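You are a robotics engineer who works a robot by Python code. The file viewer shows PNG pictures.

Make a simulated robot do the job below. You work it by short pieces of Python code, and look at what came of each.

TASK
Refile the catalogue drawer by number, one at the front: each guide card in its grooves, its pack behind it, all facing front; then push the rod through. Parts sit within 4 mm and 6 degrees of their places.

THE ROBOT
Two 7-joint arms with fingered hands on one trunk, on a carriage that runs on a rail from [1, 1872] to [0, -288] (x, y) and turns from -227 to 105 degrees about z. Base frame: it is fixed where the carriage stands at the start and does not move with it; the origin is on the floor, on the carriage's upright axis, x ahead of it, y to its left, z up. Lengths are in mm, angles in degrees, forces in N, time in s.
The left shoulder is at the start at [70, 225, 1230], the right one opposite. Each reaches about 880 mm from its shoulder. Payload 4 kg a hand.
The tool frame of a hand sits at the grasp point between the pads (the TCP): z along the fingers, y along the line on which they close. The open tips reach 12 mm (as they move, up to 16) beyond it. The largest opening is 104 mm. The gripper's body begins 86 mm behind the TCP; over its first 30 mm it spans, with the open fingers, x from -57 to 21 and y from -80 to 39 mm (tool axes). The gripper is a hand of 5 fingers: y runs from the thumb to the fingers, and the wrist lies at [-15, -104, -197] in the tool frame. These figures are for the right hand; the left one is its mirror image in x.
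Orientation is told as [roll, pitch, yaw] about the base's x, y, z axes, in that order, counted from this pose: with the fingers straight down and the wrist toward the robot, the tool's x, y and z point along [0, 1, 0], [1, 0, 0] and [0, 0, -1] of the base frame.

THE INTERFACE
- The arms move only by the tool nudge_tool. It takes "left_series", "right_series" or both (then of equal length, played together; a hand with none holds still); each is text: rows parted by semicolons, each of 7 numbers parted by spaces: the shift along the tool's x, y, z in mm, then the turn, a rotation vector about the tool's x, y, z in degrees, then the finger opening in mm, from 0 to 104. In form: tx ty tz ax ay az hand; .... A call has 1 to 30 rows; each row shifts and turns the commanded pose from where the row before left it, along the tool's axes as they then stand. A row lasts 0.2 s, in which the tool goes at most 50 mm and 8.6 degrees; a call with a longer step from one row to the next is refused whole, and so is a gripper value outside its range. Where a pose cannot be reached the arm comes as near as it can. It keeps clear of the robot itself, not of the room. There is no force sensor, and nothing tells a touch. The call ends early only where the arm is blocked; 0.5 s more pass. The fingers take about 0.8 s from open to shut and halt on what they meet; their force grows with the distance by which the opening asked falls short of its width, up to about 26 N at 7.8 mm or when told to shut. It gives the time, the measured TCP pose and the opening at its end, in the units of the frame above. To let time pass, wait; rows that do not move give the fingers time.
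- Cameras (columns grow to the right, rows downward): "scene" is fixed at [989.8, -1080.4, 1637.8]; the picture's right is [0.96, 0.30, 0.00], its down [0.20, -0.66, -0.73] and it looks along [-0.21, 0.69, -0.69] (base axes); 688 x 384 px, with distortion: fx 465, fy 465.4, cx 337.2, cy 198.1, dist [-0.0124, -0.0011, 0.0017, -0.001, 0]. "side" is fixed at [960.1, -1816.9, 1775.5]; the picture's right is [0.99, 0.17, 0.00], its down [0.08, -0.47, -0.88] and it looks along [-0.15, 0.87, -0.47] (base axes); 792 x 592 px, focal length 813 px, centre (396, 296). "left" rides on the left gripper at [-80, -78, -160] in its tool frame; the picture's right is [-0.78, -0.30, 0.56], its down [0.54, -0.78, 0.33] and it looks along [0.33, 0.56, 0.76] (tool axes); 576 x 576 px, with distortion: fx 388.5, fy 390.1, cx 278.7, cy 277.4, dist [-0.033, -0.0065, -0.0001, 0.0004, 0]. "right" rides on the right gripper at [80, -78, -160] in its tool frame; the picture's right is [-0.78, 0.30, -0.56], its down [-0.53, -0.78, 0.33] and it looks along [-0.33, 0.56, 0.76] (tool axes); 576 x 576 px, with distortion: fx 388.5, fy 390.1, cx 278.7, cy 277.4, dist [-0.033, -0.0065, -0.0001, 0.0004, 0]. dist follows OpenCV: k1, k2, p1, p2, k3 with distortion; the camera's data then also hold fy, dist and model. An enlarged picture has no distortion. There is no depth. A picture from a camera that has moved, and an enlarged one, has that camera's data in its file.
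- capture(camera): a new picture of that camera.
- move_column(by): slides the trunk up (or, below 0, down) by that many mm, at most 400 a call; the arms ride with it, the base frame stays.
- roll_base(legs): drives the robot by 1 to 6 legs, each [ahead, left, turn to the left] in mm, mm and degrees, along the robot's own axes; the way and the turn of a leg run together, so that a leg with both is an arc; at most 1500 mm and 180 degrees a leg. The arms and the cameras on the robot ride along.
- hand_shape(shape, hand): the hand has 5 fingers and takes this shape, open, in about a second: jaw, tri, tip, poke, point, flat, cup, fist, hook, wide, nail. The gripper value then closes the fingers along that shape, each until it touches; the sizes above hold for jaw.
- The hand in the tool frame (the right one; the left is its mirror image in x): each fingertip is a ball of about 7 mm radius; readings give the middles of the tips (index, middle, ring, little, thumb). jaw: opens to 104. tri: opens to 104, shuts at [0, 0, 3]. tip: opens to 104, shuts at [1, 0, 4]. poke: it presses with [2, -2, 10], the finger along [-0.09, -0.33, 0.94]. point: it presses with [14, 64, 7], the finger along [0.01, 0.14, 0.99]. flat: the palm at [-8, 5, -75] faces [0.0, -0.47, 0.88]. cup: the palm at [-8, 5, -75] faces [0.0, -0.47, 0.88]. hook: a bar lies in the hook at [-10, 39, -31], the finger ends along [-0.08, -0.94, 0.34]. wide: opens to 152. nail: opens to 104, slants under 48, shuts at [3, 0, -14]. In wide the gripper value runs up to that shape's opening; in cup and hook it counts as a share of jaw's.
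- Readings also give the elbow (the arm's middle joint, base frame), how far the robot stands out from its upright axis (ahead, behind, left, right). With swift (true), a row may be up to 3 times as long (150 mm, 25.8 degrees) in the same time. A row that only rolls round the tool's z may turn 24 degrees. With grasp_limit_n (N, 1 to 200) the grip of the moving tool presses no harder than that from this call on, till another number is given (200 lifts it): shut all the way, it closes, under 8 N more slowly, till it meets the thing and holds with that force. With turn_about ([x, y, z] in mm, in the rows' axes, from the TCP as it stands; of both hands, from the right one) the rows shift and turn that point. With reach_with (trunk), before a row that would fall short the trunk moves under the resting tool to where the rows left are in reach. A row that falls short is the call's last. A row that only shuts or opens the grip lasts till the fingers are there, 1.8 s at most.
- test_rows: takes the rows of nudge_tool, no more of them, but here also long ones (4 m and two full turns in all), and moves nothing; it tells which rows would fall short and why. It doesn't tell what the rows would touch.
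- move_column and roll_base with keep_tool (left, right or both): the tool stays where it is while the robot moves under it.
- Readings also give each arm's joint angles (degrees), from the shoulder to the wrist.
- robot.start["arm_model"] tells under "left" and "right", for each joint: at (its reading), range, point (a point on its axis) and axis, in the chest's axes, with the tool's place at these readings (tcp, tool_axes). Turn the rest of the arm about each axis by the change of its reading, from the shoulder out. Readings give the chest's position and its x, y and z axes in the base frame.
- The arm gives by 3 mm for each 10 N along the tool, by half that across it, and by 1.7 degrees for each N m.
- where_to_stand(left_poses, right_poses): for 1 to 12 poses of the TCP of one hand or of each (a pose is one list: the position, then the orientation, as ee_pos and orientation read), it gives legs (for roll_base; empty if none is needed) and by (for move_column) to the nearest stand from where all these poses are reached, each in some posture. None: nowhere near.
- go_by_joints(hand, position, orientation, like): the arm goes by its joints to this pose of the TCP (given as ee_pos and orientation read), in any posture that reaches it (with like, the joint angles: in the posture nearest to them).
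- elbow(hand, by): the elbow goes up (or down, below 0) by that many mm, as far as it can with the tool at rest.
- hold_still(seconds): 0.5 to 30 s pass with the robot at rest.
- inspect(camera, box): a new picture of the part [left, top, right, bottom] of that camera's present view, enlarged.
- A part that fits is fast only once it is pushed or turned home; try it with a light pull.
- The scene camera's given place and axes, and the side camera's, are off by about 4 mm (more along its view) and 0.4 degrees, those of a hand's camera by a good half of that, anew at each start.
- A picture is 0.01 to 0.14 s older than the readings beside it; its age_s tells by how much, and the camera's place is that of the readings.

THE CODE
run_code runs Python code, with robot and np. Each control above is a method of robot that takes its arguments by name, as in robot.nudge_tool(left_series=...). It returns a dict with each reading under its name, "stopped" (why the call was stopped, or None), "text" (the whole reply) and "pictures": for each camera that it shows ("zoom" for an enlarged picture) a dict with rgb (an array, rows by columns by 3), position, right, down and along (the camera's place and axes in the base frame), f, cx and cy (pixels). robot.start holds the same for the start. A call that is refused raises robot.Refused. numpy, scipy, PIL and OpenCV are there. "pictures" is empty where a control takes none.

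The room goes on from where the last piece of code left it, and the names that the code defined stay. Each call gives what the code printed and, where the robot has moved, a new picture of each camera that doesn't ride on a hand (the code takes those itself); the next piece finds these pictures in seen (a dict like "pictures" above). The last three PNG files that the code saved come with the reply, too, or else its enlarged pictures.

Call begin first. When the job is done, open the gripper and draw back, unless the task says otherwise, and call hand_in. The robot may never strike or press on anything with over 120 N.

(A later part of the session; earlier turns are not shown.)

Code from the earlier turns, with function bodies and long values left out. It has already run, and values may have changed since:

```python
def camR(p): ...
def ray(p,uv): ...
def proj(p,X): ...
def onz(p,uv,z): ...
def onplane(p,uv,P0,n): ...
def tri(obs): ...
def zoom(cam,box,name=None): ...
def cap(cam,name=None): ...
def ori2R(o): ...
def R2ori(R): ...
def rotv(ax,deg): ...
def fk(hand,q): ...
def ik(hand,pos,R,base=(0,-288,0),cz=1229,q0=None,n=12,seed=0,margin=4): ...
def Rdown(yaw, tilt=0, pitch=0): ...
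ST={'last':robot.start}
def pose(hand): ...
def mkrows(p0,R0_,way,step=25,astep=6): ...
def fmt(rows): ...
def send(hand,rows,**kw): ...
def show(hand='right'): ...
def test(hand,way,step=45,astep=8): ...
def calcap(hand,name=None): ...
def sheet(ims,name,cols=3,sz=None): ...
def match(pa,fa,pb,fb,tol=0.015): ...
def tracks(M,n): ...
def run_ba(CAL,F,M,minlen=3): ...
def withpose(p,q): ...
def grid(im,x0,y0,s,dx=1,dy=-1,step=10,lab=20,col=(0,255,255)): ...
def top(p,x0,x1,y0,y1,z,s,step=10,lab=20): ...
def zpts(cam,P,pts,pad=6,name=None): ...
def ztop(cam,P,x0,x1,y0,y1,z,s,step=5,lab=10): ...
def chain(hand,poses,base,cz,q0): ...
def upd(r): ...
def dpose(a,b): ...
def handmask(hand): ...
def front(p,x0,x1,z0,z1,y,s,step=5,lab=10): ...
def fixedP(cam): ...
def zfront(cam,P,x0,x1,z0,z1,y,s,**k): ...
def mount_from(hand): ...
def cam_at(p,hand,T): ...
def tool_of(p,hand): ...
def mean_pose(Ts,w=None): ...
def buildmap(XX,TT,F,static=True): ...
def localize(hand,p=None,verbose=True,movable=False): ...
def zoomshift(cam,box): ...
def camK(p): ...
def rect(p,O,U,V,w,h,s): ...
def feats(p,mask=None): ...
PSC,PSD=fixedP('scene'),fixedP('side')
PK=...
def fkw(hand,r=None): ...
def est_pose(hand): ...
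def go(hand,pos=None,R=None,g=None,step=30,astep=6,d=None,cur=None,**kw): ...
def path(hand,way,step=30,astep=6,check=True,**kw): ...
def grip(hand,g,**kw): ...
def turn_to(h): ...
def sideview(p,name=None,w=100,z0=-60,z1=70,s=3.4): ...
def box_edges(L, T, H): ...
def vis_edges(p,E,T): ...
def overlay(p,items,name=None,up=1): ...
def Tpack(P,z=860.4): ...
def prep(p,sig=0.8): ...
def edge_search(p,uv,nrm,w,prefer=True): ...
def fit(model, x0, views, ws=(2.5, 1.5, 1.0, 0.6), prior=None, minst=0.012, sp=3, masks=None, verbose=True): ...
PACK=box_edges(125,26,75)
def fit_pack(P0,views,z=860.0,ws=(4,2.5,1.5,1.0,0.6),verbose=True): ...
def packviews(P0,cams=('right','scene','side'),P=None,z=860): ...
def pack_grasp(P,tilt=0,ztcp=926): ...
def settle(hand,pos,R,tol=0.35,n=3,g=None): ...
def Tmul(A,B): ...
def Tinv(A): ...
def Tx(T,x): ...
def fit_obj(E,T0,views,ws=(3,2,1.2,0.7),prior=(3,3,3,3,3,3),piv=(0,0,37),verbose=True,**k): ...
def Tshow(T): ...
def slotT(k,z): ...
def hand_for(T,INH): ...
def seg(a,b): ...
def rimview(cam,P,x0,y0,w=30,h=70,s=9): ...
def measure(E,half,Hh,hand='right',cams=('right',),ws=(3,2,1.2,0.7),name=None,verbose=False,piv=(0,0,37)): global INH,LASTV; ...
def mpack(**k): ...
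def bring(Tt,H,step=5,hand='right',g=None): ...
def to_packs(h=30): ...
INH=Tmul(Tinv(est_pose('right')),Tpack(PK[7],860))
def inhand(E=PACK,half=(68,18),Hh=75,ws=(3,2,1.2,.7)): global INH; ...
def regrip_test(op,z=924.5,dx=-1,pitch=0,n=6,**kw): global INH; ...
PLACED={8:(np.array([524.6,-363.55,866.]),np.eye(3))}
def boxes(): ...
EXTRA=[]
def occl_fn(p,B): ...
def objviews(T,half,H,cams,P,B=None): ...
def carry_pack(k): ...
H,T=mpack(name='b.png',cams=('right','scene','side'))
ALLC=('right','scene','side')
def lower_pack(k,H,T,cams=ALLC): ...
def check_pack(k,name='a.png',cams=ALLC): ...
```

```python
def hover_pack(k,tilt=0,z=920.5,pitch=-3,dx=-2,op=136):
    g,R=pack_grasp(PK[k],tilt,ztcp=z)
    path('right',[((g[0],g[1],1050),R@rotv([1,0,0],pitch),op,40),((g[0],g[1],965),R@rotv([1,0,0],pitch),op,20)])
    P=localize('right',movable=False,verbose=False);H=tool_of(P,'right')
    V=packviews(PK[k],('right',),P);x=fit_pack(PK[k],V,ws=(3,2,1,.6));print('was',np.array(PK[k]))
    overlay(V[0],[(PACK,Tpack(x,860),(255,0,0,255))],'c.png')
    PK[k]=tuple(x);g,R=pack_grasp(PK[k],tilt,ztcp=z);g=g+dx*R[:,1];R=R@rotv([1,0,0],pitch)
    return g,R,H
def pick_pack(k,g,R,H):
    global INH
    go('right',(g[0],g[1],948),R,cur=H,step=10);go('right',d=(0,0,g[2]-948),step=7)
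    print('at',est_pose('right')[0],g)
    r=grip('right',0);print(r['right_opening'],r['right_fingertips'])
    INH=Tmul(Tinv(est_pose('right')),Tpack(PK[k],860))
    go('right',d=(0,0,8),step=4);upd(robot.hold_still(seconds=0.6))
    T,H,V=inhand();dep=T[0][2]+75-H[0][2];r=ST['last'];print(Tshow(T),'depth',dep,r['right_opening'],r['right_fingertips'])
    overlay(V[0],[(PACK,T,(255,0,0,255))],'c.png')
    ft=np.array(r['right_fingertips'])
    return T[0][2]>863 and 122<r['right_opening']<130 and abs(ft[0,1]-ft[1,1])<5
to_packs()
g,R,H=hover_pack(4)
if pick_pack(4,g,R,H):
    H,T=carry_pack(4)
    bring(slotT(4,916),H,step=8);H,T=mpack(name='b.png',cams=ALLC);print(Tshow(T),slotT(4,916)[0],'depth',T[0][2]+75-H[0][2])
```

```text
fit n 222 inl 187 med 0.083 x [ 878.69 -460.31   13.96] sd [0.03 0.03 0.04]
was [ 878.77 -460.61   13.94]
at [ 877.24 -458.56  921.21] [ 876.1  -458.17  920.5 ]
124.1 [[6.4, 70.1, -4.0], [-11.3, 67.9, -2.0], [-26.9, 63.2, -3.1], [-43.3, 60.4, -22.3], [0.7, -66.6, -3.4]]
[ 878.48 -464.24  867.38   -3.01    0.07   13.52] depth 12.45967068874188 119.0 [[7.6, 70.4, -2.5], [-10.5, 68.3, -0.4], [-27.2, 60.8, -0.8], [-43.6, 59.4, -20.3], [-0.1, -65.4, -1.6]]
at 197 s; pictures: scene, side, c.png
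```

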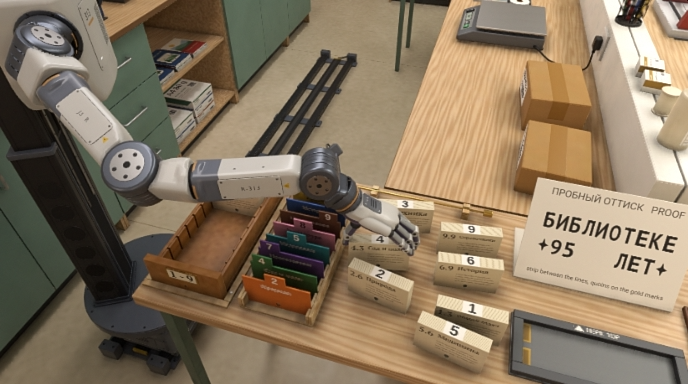

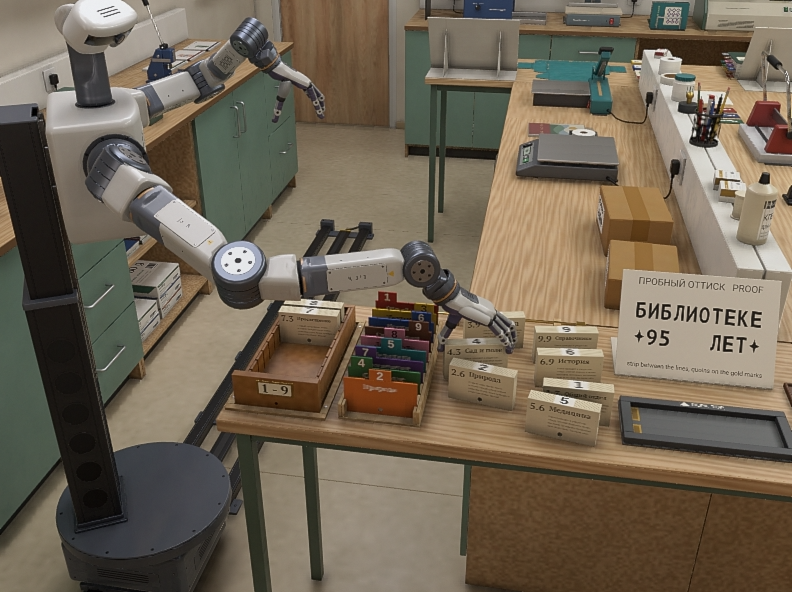

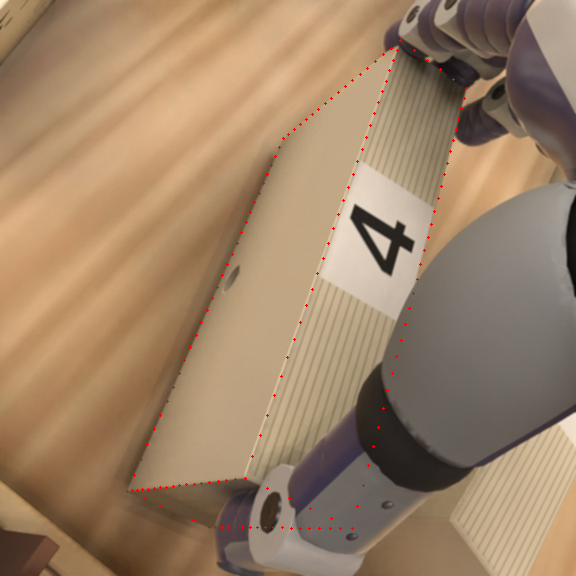

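```python
def watch(n=3):
    for i in range(n):
        upd(robot.hold_still(seconds=1))
        T,H,V=inhand();r=ST['last'];print(r['time_s'],Tshow(T),'depth',(T[0][2]+75-H[0][2]).round(2),r['right_opening'])
    print(r['right_fingertips'])
watch(4)
```

```text
198.4 [ 877.73 -462.54  867.11   -2.34    0.26   13.52] depth 12.38 119.2
199.4 [ 877.79 -463.54  867.28   -2.3     0.28   13.44] depth 12.36 119.2
200.4 [ 877.77 -463.87  867.29   -2.4     0.32   13.6 ] depth 12.37 119.3
201.4 [ 877.81 -463.85  867.28   -2.4     0.28   13.62] depth 12.36 119.3
[[5.3, 69.2, -2.9], [-10.5, 68.3, -0.4], [-27.2, 60.8, -0.8], [-43.6, 59.4, -20.3], [-0.1, -66.7, -2.1]]
at 201 s; pictures: scene, side, 449_zoom.png, 452_zoom.png, 455_zoom.png
```

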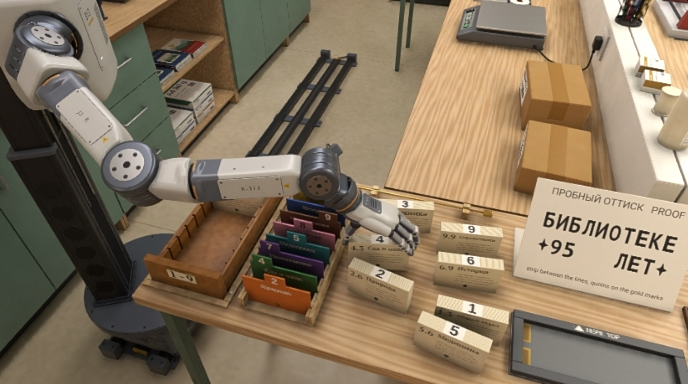

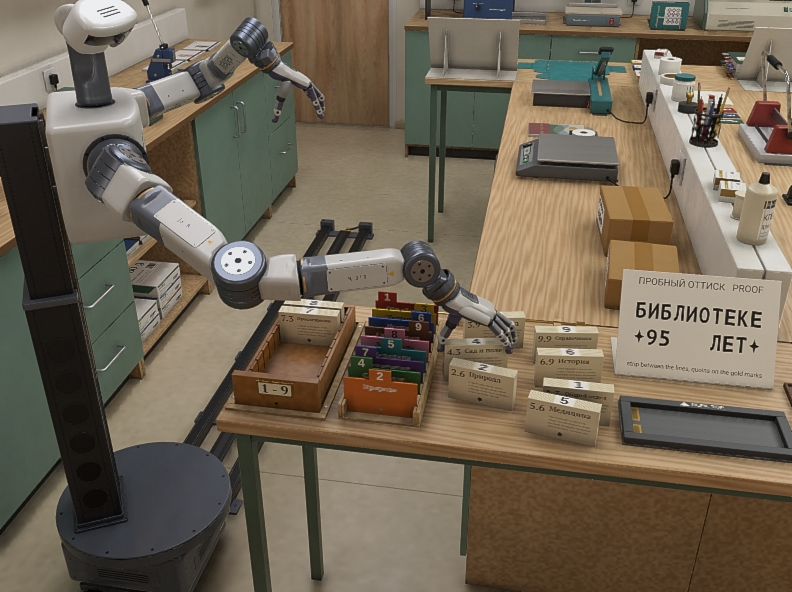

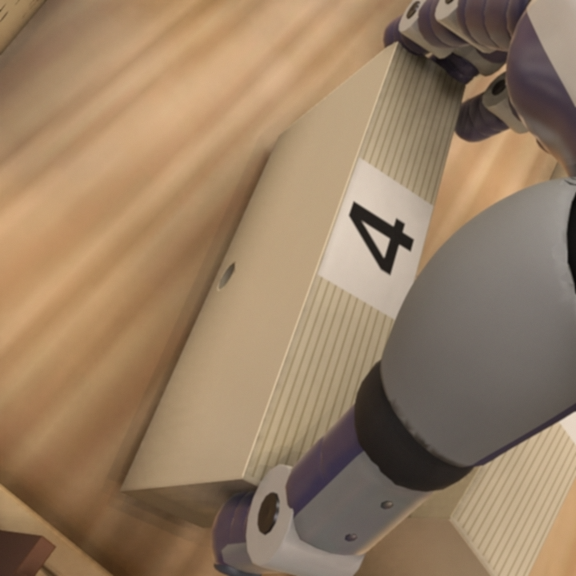

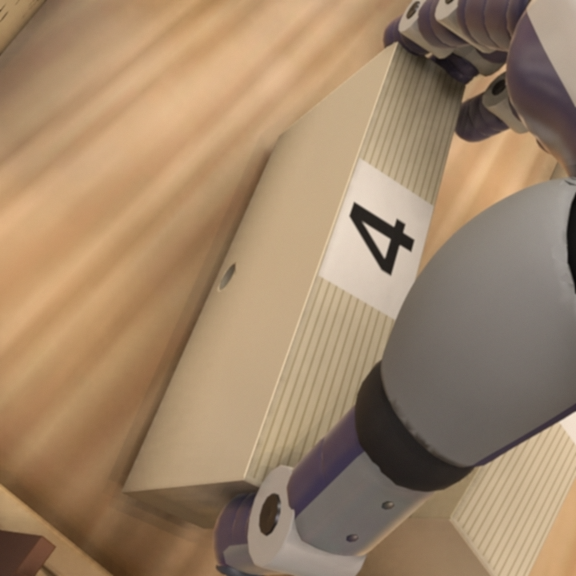

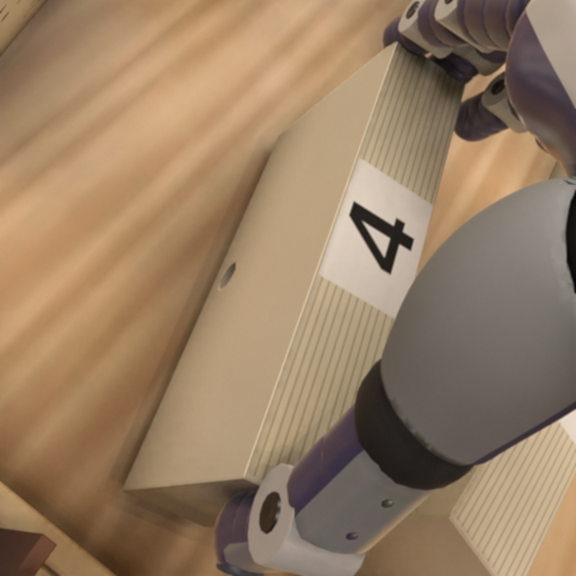

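```python
def align_and_lower(k,H,T,cams=ALLC):
    for i in range(3):
        bring(slotT(k,916),H,step=8);H,T=mpack(name='b.png',cams=cams);s=Tshow(T);e=T[0]-slotT(k,916)[0];print(s,e,'depth',T[0][2]+75-H[0][2])
        if abs(e[0])<0.8 and abs(e[1])<1.5 and np.abs(s[3:]).max()<0.9: break
    else: print('not aligned');return
    if lower_pack(k,H,T,cams): check_pack(k,cams=cams)
H,T=carry_pack(4);align_and_lower(4,H,T)
```

```text
right t 209.0 pos [523.6, -496.0, 1009.4] ori [2.3, -3.5, 0.5] open 119.6 q [36.9, 69.2, -36.8, 132.5, 44.1, -81.2, 62.5] elb [248.7, -792.9, 1133.4] chest [1.1, -288.5, 1228.5] base [1.8, -286.4, 9.7]
fit n 190 inl 160 med 0.052 x [-0.45  0.16  0.54 -1.06  0.25 -0.15] sd [0.06 0.08 0.2  0.06 0.07 0.04]
[ 524.09 -498.7   947.1    -1.08    0.23   -0.11] depth 12.83299749265916
fit n 604 inl 497 med 0.105 x [-0.19 -0.09 -0.59  0.31  0.14 -0.2 ] sd [0.03 0.03 0.03 0.04 0.04 0.03]
[ 523.54 -500.13  915.48    0.23    0.21   -0.33] [-0.66 -0.68 -0.52] depth 12.210750817417647
fit n 563 inl 434 med 0.104 x [-0.06  0.12  0.55 -0.08  0.12  0.01] sd [0.03 0.03 0.03 0.04 0.04 0.03]
mid [ 524.02 -498.97  900.41    0.22    0.33    0.17] depth 12.76225314353212
fit n 494 inl 409 med 0.094 x [-0.24 -0.1   0.11 -0.22  0.05  0.11] sd [0.03 0.02 0.03 0.04 0.04 0.03]
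low [ 524.23 -498.46  870.71   -0.05    0.44    0.29] depth 12.87368138924353
fit n 546 inl 382 med 0.142 x [ 0.65 -0.    0.34  0.21  0.19  0.3 ] sd [0.03 0.03 0.03 0.05 0.04 0.03]
placed 4 [ 524.72 -499.32  866.34    0.21    0.19    0.3 ] off [0.52 0.13 0.34]
at 217 s; pictures: scene, side, b.png, a.png
```

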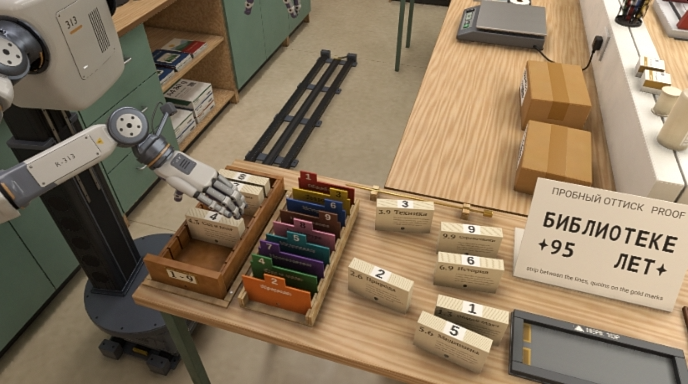

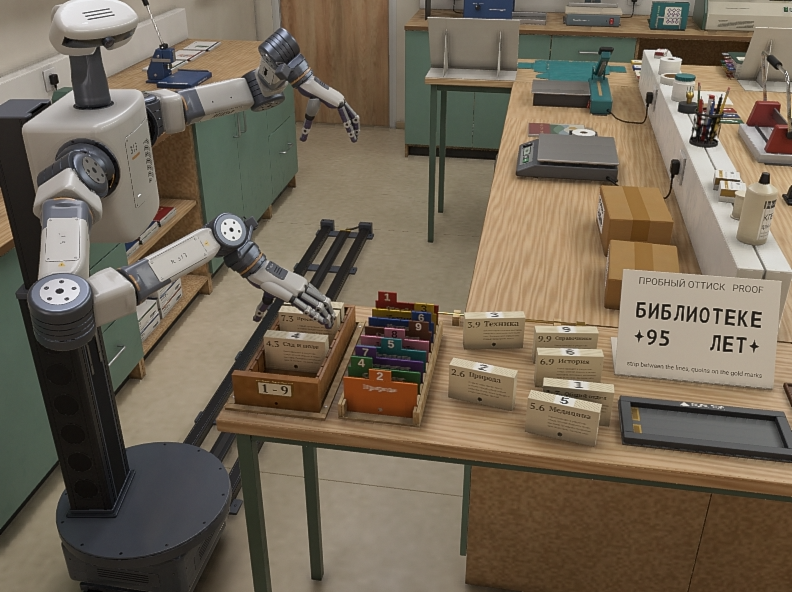

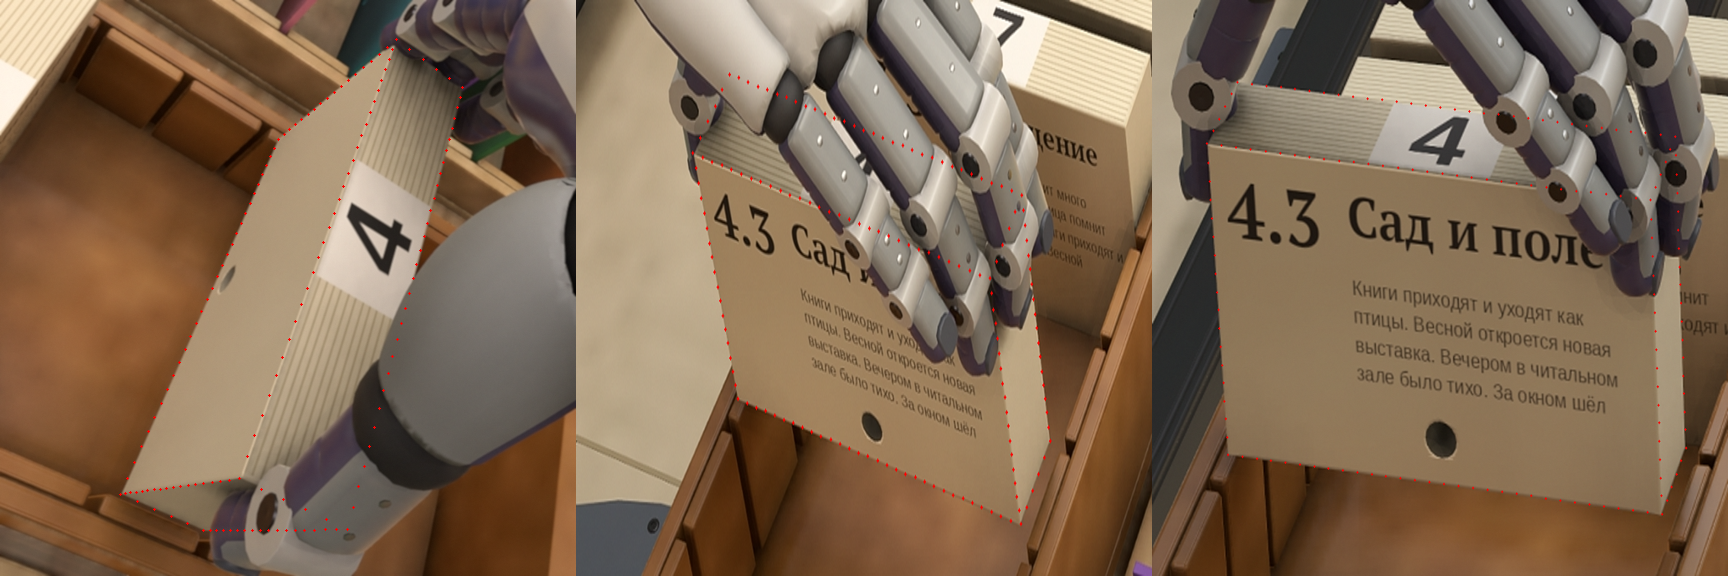

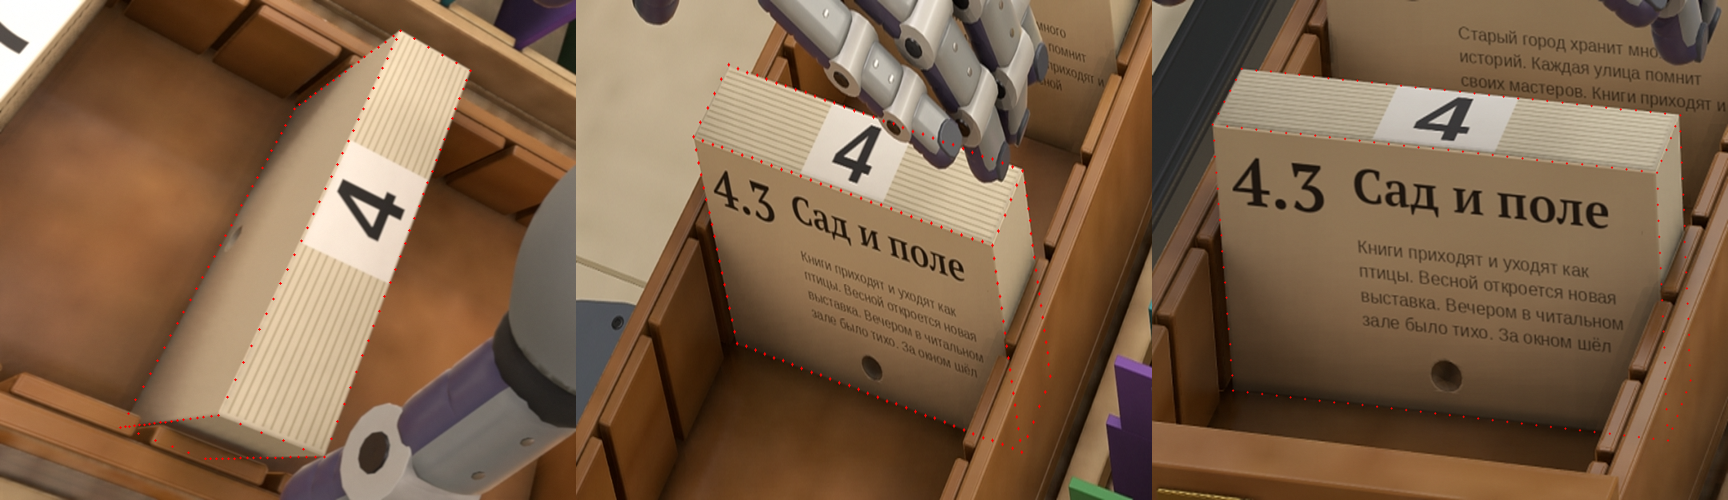

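```python
def pick_pack(k,g,R,H):
    global INH
    go('right',(g[0],g[1],948),R,cur=H,step=10);go('right',d=(0,0,g[2]-948),step=7)
    print('at',est_pose('right')[0],g)
    r=grip('right',0);print(r['right_opening'],r['right_fingertips'])
    INH=Tmul(Tinv(est_pose('right')),Tpack(PK[k],860))
    go('right',d=(0,0,8),step=4);S=[]
    for i in range(3):
        upd(robot.hold_still(seconds=0.8))
        T,H,V=inhand();dep=T[0][2]+75-H[0][2];r=ST['last'];print(Tshow(T),'depth',dep.round(2),r['right_opening']);S.append(dep)
    overlay(V[0],[(PACK,T,(255,0,0,255))],'c.png')
    ft=np.array(r['right_fingertips']);print('tips in pack frame',[((H[0]+H[1]@f-T[0])@T[1]-[0,0,75]).round(1).tolist() for f in ft])
    return T[0][2]>863 and 115<r['right_opening']<130 and abs(ft[0,1]-ft[1,1])<5 and S[1]-S[2]<0.5
to_packs()
g,R,H=hover_pack(3,tilt=-30,z=919.5)
print(pick_pack(3,g,R,H));show()
sideview(est_pose('right')[0],'b.png');
```

```text
fit n 221 inl 183 med 0.146 x [ 905.21 -338.28   12.7 ] sd [0.03 0.05 0.06]
was [ 904.87 -337.17   12.45]
at [ 903.41 -337.54  919.14] [ 903.08 -337.9   919.5 ]
131.3 [[6.4, 70.9, -5.2], [-10.4, 70.0, -3.1], [-27.0, 66.5, -3.0], [-43.8, 64.8, -24.9], [0.6, -73.4, -6.7]]
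[ 905.76 -343.76  864.48   -3.86   -0.26   10.67] depth 13.93 121.6
[ 905.84 -342.32  864.92   -3.46   -0.17   10.85] depth 13.73 121.2
[ 905.6  -341.76  865.     -3.77   -0.41   10.7 ] depth 13.66 120.8
tips in pack frame [[66.7, 13.5, -10.1], [66.6, -3.1, -4.2], [63.3, -18.4, 3.3], [60.1, -23.4, 27.6], [-67.6, -0.4, -13.6]]
True
right t 230.9 pos [903.5, -336.9, 925.5] ori [-29.9, -2.6, 14.0] open 120.8 q [66.7, 29.7, -54.0, 38.3, 17.4, -60.3, 21.3] elb [493.9, -440.3, 1121.7] chest [0.4, -287.3, 1231.0] base [1.3, -289.7, 30.1]
at 231 s; pictures: scene, side, c.png, b.png
```

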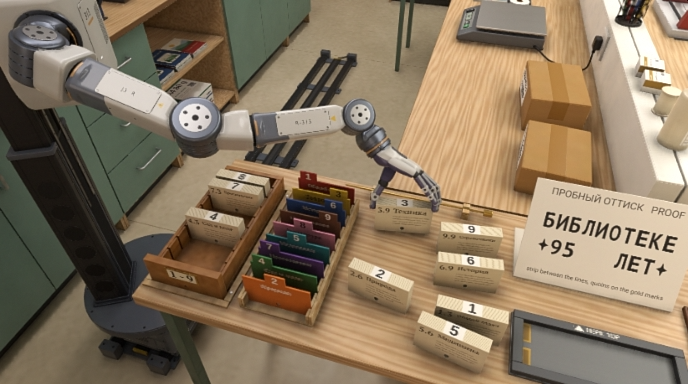

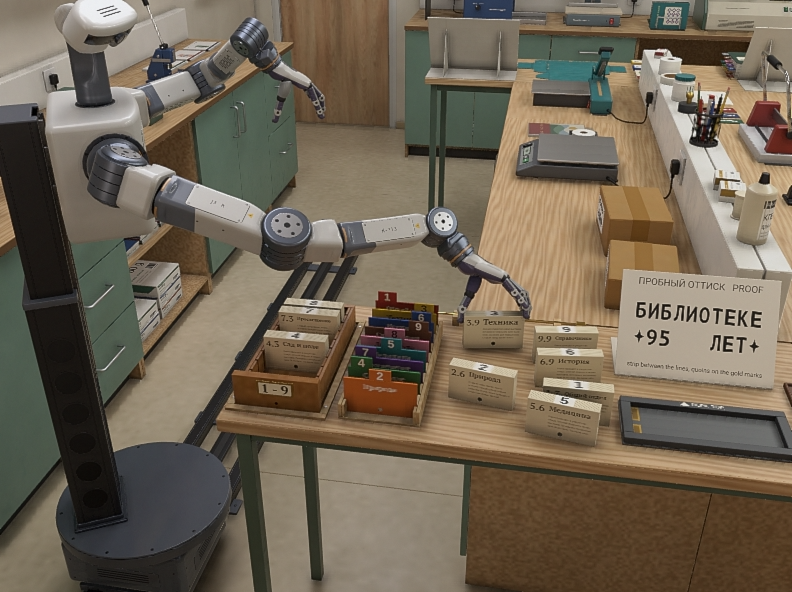

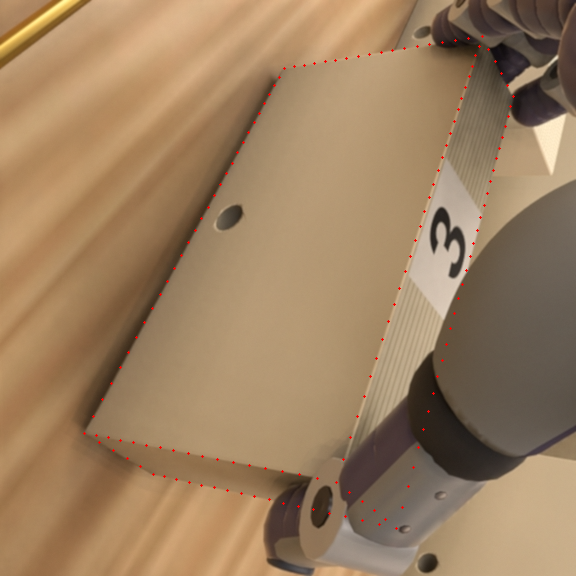

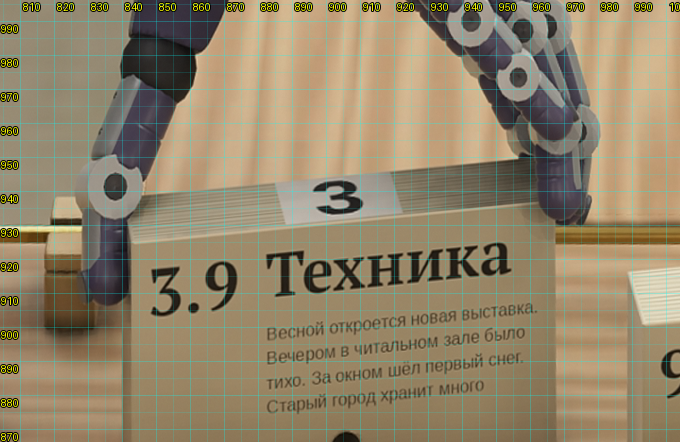

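```python
def setdown(k):
    T,H,V=inhand();s=Tshow(T)
    bring((np.array([T[0][0],T[0][1],861.5]),rotv([0,0,1],s[5])),H,step=3);go('right',d=(0,0,-1.6))
    grip('right',136);go('right',d=(0,0,42),step=12);PK[k]=(T[0][0],T[0][1],s[5])
def hover_pack(k,tilt=0,z=920.5,pitch=-3,dx=-2,op=136,dy=0,high=True):
    g,R=pack_grasp(PK[k],tilt,ztcp=z);Rp=R@rotv([1,0,0],pitch)
    path('right',([((g[0],g[1],1050),Rp,op,40)] if high else [])+[((g[0],g[1],965),Rp,op,20)])
    P=localize('right',movable=False,verbose=False);H=tool_of(P,'right')
    V=packviews(PK[k],('right',),P);x=fit_pack(PK[k],V,ws=(4,3,2,1,.6));print('was',np.array(PK[k]))
    overlay(V[0],[(PACK,Tpack(x,860),(255,0,0,255))],'a.png')
    PK[k]=tuple(x);g,R=pack_grasp(PK[k],tilt,ztcp=z);g=g+dx*R[:,1]+rotv([0,0,1],x[2])@[0,dy,0];R=R@rotv([1,0,0],pitch)
    return g,R,H
setdown(3)
g,R,H=hover_pack(3,tilt=-30,z=919.5,dy=-3.5,high=False)
print(pick_pack(3,g,R,H));show()
zoom('right',[250,190,400,340],'b.png');
```

```text
fit n 222 inl 166 med 0.091 x [ 904.99 -341.76   10.19] sd [0.03 0.04 0.05]
was [ 905.57 -341.74   10.71]
at [ 904.17 -344.06  920.05] [ 903.49 -344.73  919.5 ]
127.7 [[6.5, 72.3, -5.0], [-10.9, 68.6, -2.4], [-28.3, 65.1, -2.9], [-43.5, 56.0, -19.4], [0.4, -73.2, -6.3]]
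[ 907.49 -344.84  864.65   -1.8    -0.63    7.92] depth 12.06 119.4
[ 907.65 -344.4   864.41   -1.48   -0.59    8.03] depth 12.0 118.4
[ 906.92 -344.42  864.53   -1.05   -0.31    7.91] depth 12.02 118.8
tips in pack frame [[67.0, 12.2, -8.8], [67.5, -5.3, -3.1], [60.3, -19.2, 4.7], [56.7, -24.2, 29.5], [-67.3, -3.2, -12.9]]
True
right t 242.3 pos [904.1, -344.0, 927.5] ori [-30.3, -2.6, 11.5] open 118.8 q [67.0, 28.9, -52.9, 36.5, 15.3, -61.4, 22.4] elb [498.0, -435.0, 1122.1] chest [1.4, -288.5, 1230.3] base [1.3, -289.7, 30.1]
at 242 s; pictures: scene, side, a.png, c.png, b.png
```

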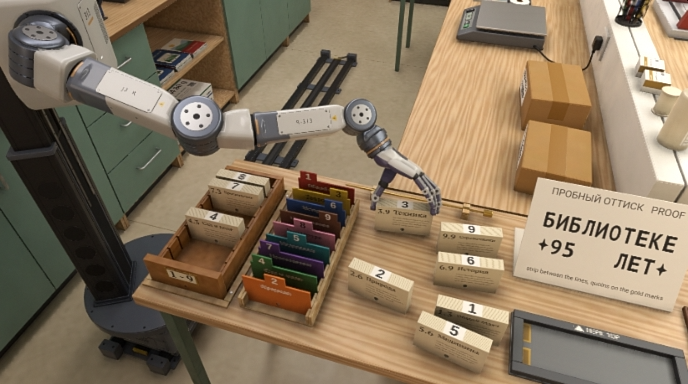

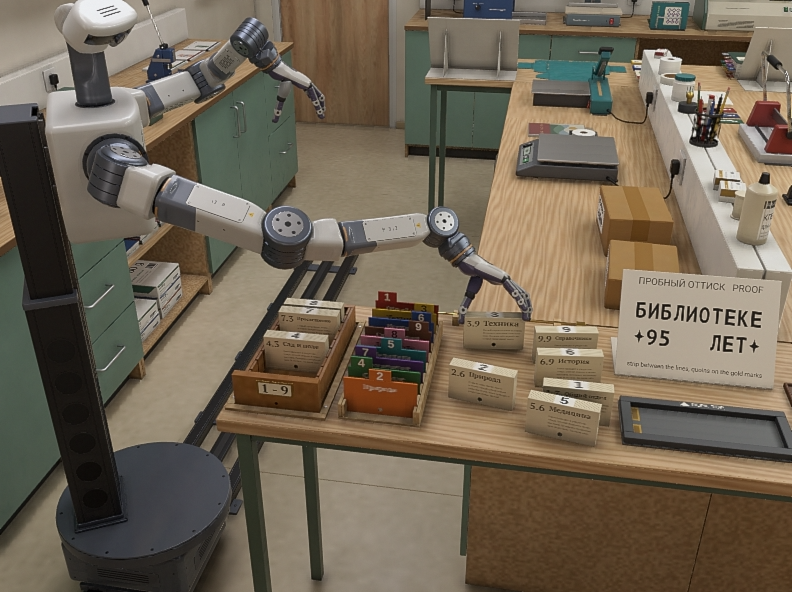

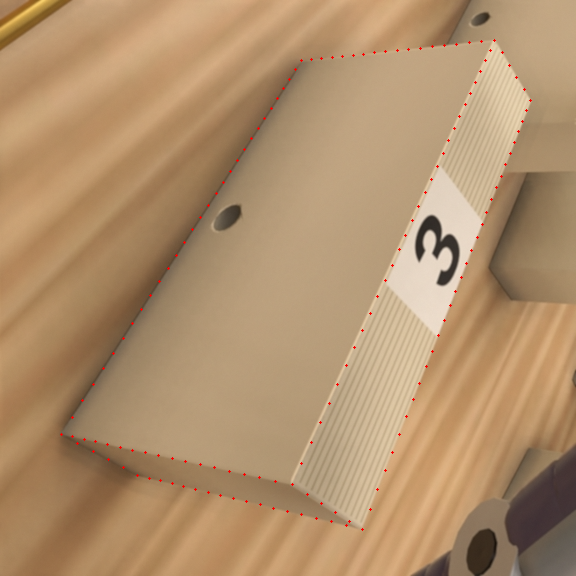

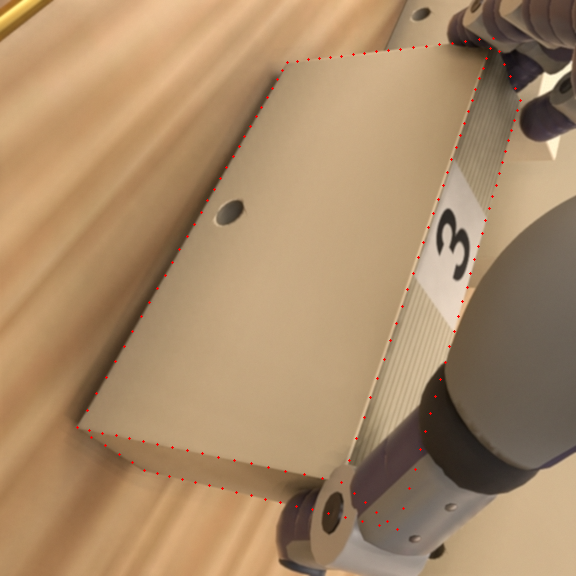

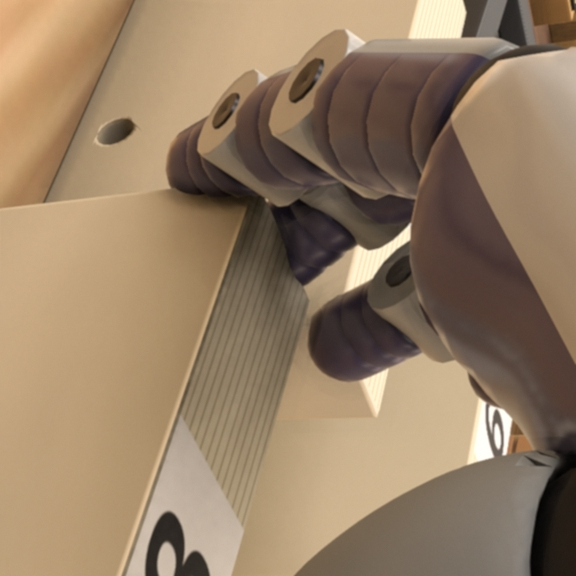

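```python
def pack_grasp2(P,tilt,z,pitch,dx,dy):
    g,R=pack_grasp(P,tilt,ztcp=z);Rz=rotv([0,0,1],P[2])
    return g+Rz@[dx,dy,0],Rz@rotv([0,1,0],pitch)@Rdown(0,tilt)
def hover_pack(k,tilt=0,z=920.5,pitch=-3,dx=-2,op=136,dy=0,high=True):
    g,Rp=pack_grasp2(PK[k],tilt,z,pitch,dx,dy)
    path('right',([((g[0],g[1],1050),Rp,op,40)] if high else [])+[((g[0],g[1],965),Rp,op,20)])
    P=localize('right',movable=False,verbose=False);H=tool_of(P,'right')
    V=packviews(PK[k],('right',),P);x=fit_pack(PK[k],V,ws=(4,3,2,1,.6));print('was',np.array(PK[k]))
    overlay(V[0],[(PACK,Tpack(x,860),(255,0,0,255))],'a.png')
    PK[k]=tuple(x);g,R=pack_grasp2(PK[k],tilt,z,pitch,dx,dy)
    return g,R,H
print(R2ori(pack_grasp2((0,0,0),0,0,-3,0,0)[1]),R2ori(pack_grasp2((0,0,0),-30,0,-3,0,0)[1]))
setdown(3)
g,R,H=hover_pack(3,tilt=-28,z=918.5,dy=-4,pitch=-2,high=False,op=134)
print(pick_pack(3,g,R,H));show()
zoom('right',[250,190,400,340],'b.png');
```

```text
[ 0. -3.  0.] [-30.  -3.   0.]
fit n 222 inl 179 med 0.099 x [ 906.17 -343.44    7.06] sd [0.03 0.04 0.05]
was [ 906.9  -344.46    7.88]
at [ 905.42 -347.35  919.57] [ 904.56 -346.69  918.5 ]
129.3 [[5.7, 74.5, -7.1], [-10.6, 70.9, -2.8], [-26.7, 67.6, -3.9], [-42.6, 63.6, -23.1], [0.2, -69.5, -5.2]]
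[ 905.49 -348.05  864.87   -3.42    0.47    5.65] depth 13.58 122.4
[ 905.71 -347.57  864.87   -3.27    0.52    6.03] depth 13.56 123.3
[ 906.48 -347.01  864.82   -2.81    0.31    6.03] depth 13.56 123.0
tips in pack frame [[68.7, 5.4, -8.9], [66.4, -10.9, -5.8], [62.0, -26.3, 4.1], [57.9, -32.5, 26.8], [-66.9, -3.8, -14.5]]
True
right t 253.2 pos [904.4, -347.9, 925.9] ori [-28.1, -1.9, 6.8] open 123.0 q [69.0, 26.6, -52.6, 30.4, 15.9, -61.4, 24.5] elb [495.8, -419.7, 1129.6] chest [0.1, -289.1, 1232.7] base [1.3, -289.7, 30.1]
at 253 s; pictures: scene, side, a.png, c.png, b.png
```

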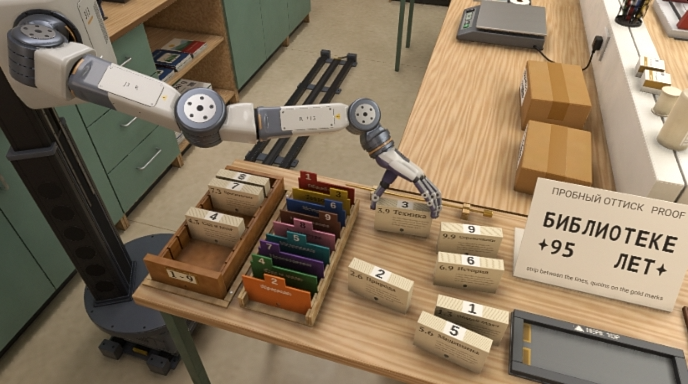

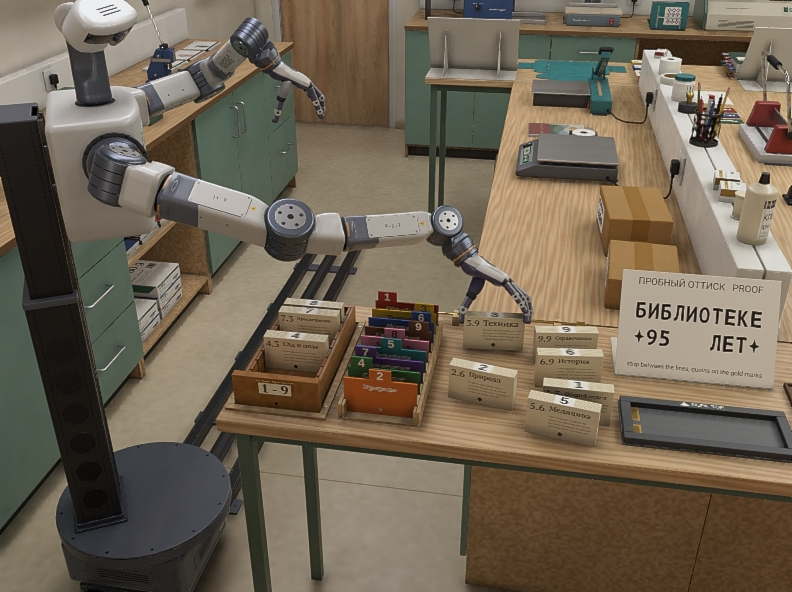

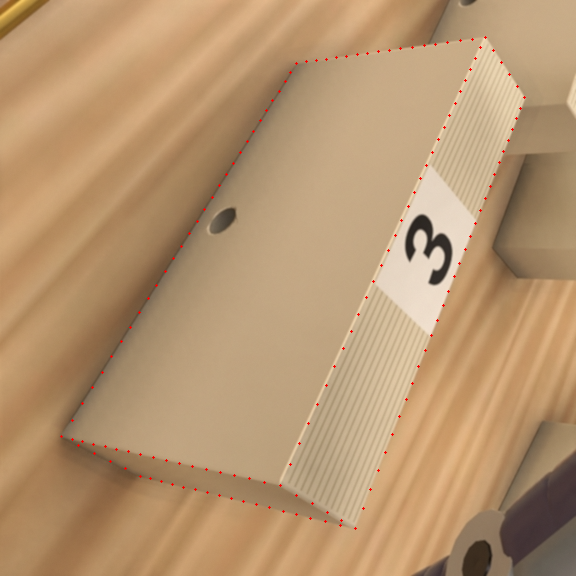

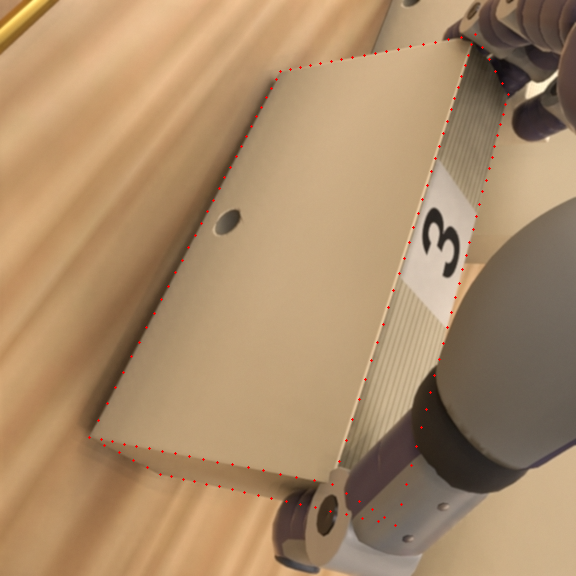

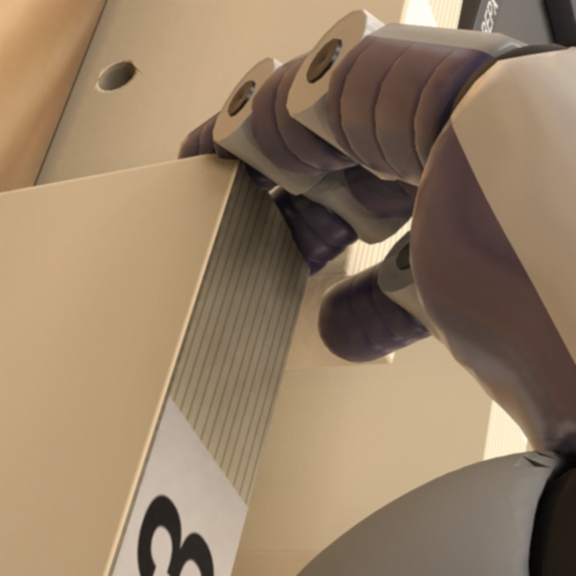

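```python
H,T=carry_pack(3);align_and_lower(3,H,T)
```

```text
right t 260.7 pos [521.5, -536.3, 1009.3] ori [-25.5, -2.6, 0.6] open 122.5 q [45.3, 59.9, -47.8, 132.1, 27.4, -107.5, 49.3] elb [295.4, -754.1, 1113.2] chest [-0.1, -289.0, 1232.1] base [4.0, -285.8, 10.1]
fit n 206 inl 194 med 0.055 x [-1.22 -0.18 -0.18 -0.64  0.52 -0.38] sd [0.05 0.1  0.1  0.07 0.05 0.06]
[ 522.14 -534.04  947.92   -0.86    0.31   -0.54] depth 13.436235196317284
fit n 587 inl 474 med 0.098 x [-0.1  -0.07 -0.31  0.42 -0.02 -0.15] sd [0.03 0.03 0.02 0.04 0.03 0.03]
[ 523.78 -532.49  916.16    0.57    0.4    -0.14] [-0.42  0.91  0.16] depth 13.179087614858645
fit n 532 inl 388 med 0.098 x [-1.07 -0.19  0.52 -0.93  0.24  0.28] sd [0.03 0.03 0.02 0.05 0.03 0.03]
mid [ 524.69 -533.27  900.16   -0.67   -0.1     0.57] depth 13.695224411181016
localize: few 5
fit n 422 inl 314 med 0.09 x [ 1.14  0.12 -0.04  0.23 -0.17 -0.09] sd [0.03 0.04 0.03 0.05 0.04 0.04]
low [ 524.69 -533.72  871.32   -0.4    -0.19    0.46] depth 13.651415372933002
fit n 447 inl 334 med 0.14 x [0.57 0.54 0.43 0.22 0.14 0.63] sd [0.03 0.04 0.04 0.05 0.04 0.04]
placed 3 [ 524.67 -532.71  866.43    0.22    0.14    0.63] off [0.47 0.69 0.43]
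at 269 s; pictures: scene, side, b.png, a.png
```

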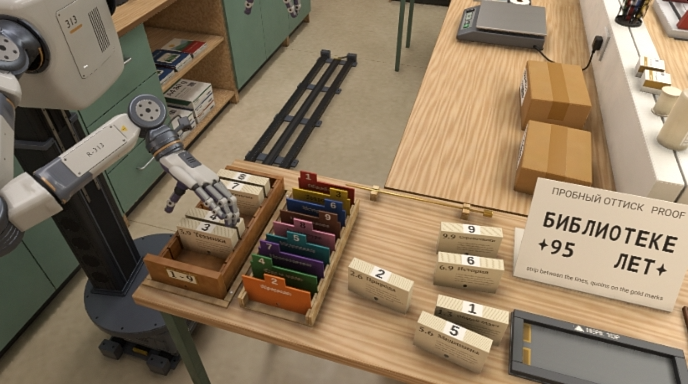

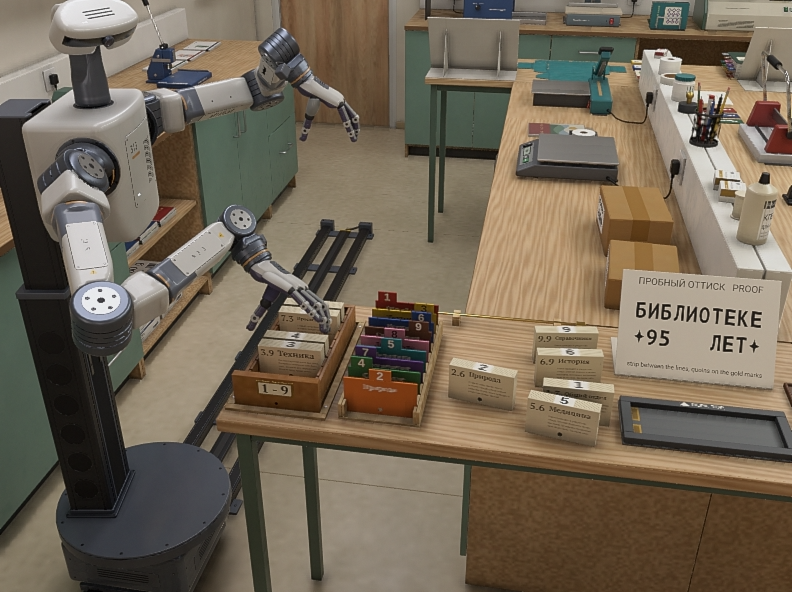

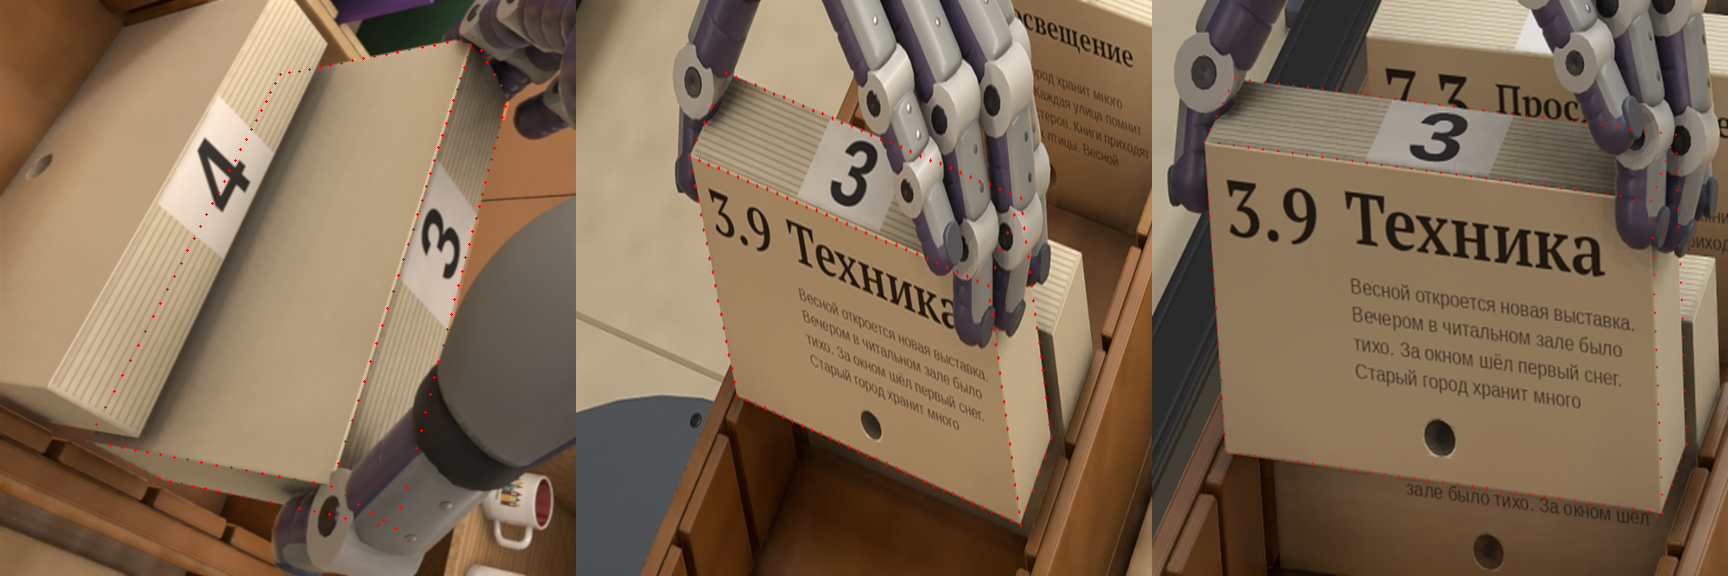

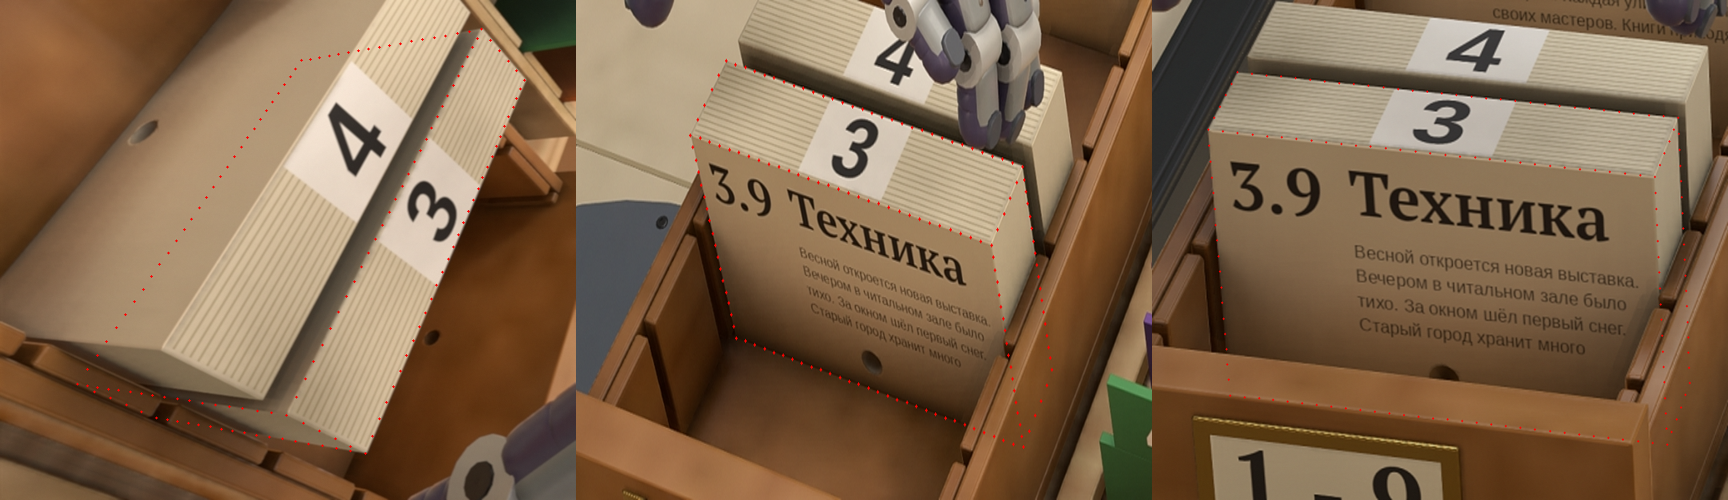

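```python
to_packs()
g,R,H=hover_pack(2,tilt=-8,z=920,dy=-0.5,op=135)
if pick_pack(2,g,R,H):
    H,T=carry_pack(2);align_and_lower(2,H,T)
```

```text
fit n 222 inl 149 med 0.078 x [ 898.48 -538.47  -10.79] sd [0.03 0.04 0.04]
was [ 897.92 -538.9   -10.88]
at [ 896.96 -537.31  919.33] [ 896.84 -536.37  920.  ]
124.2 [[6.5, 69.8, -4.3], [-11.8, 69.0, -1.1], [-27.4, 63.4, -3.0], [-42.9, 62.3, -22.3], [0.2, -65.6, -2.9]]
[ 896.37 -541.98  866.37   -2.79    0.57  -11.24] depth 13.41 121.0
[ 896.33 -541.95  866.38   -2.77    0.57  -11.24] depth 13.38 121.1
[ 896.71 -541.61  866.43   -2.27    0.44  -11.48] depth 13.43 121.4
tips in pack frame [[68.6, 8.6, -6.6], [67.2, -9.0, -8.1], [62.0, -24.9, -5.3], [58.6, -39.0, 15.2], [-66.0, 1.7, -14.8]]
right t 290.2 pos [523.1, -565.5, 1009.3] ori [-5.4, -3.3, 0.6] open 121.1 q [28.3, 79.5, -30.2, 131.4, 45.8, -76.5, 56.9] elb [214.1, -818.4, 1176.5] chest [0.8, -289.3, 1231.8] base [1.6, -290.4, 10.1]
fit n 193 inl 161 med 0.043 x [-1.2  -0.28  0.06 -0.74  0.71  0.27] sd [0.05 0.09 0.17 0.06 0.07 0.05]
[ 523.29 -567.15  947.96   -0.65    0.75    0.36] depth 13.477722215556014
fit n 569 inl 440 med 0.115 x [-0.16 -0.33 -0.55  0.1   0.08 -0.12] sd [0.03 0.03 0.03 0.04 0.04 0.03]
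[ 524.24 -566.93  916.2     0.22    0.06    0.05] [0.04 0.42 0.2 ] depth 12.901986587527176
fit n 480 inl 355 med 0.104 x [-0.45  0.71  0.41  0.19 -0.01 -0.32] sd [0.03 0.03 0.03 0.05 0.04 0.03]
mid [ 523.87 -567.61  899.34   -0.1    -0.02   -0.85] depth 13.335393744334283
fit n 404 inl 284 med 0.131 x [-0.59 -0.26 -0.09 -0.75 -0.18  0.13] sd [0.04 0.04 0.03 0.05 0.05 0.04]
low [ 523.53 -567.52  871.72   -0.82   -0.13   -0.74] depth 13.252686585413016
fit n 441 inl 352 med 0.136 x [ 0.11 -0.13  0.47  0.3   0.11 -0.29] sd [0.04 0.04 0.04 0.05 0.04 0.03]
placed 2 [ 524.24 -567.28  866.47    0.3     0.11   -0.29] off [0.04 0.07 0.47]
at 298 s; pictures: scene, side, c.png, b.png, a.png
```

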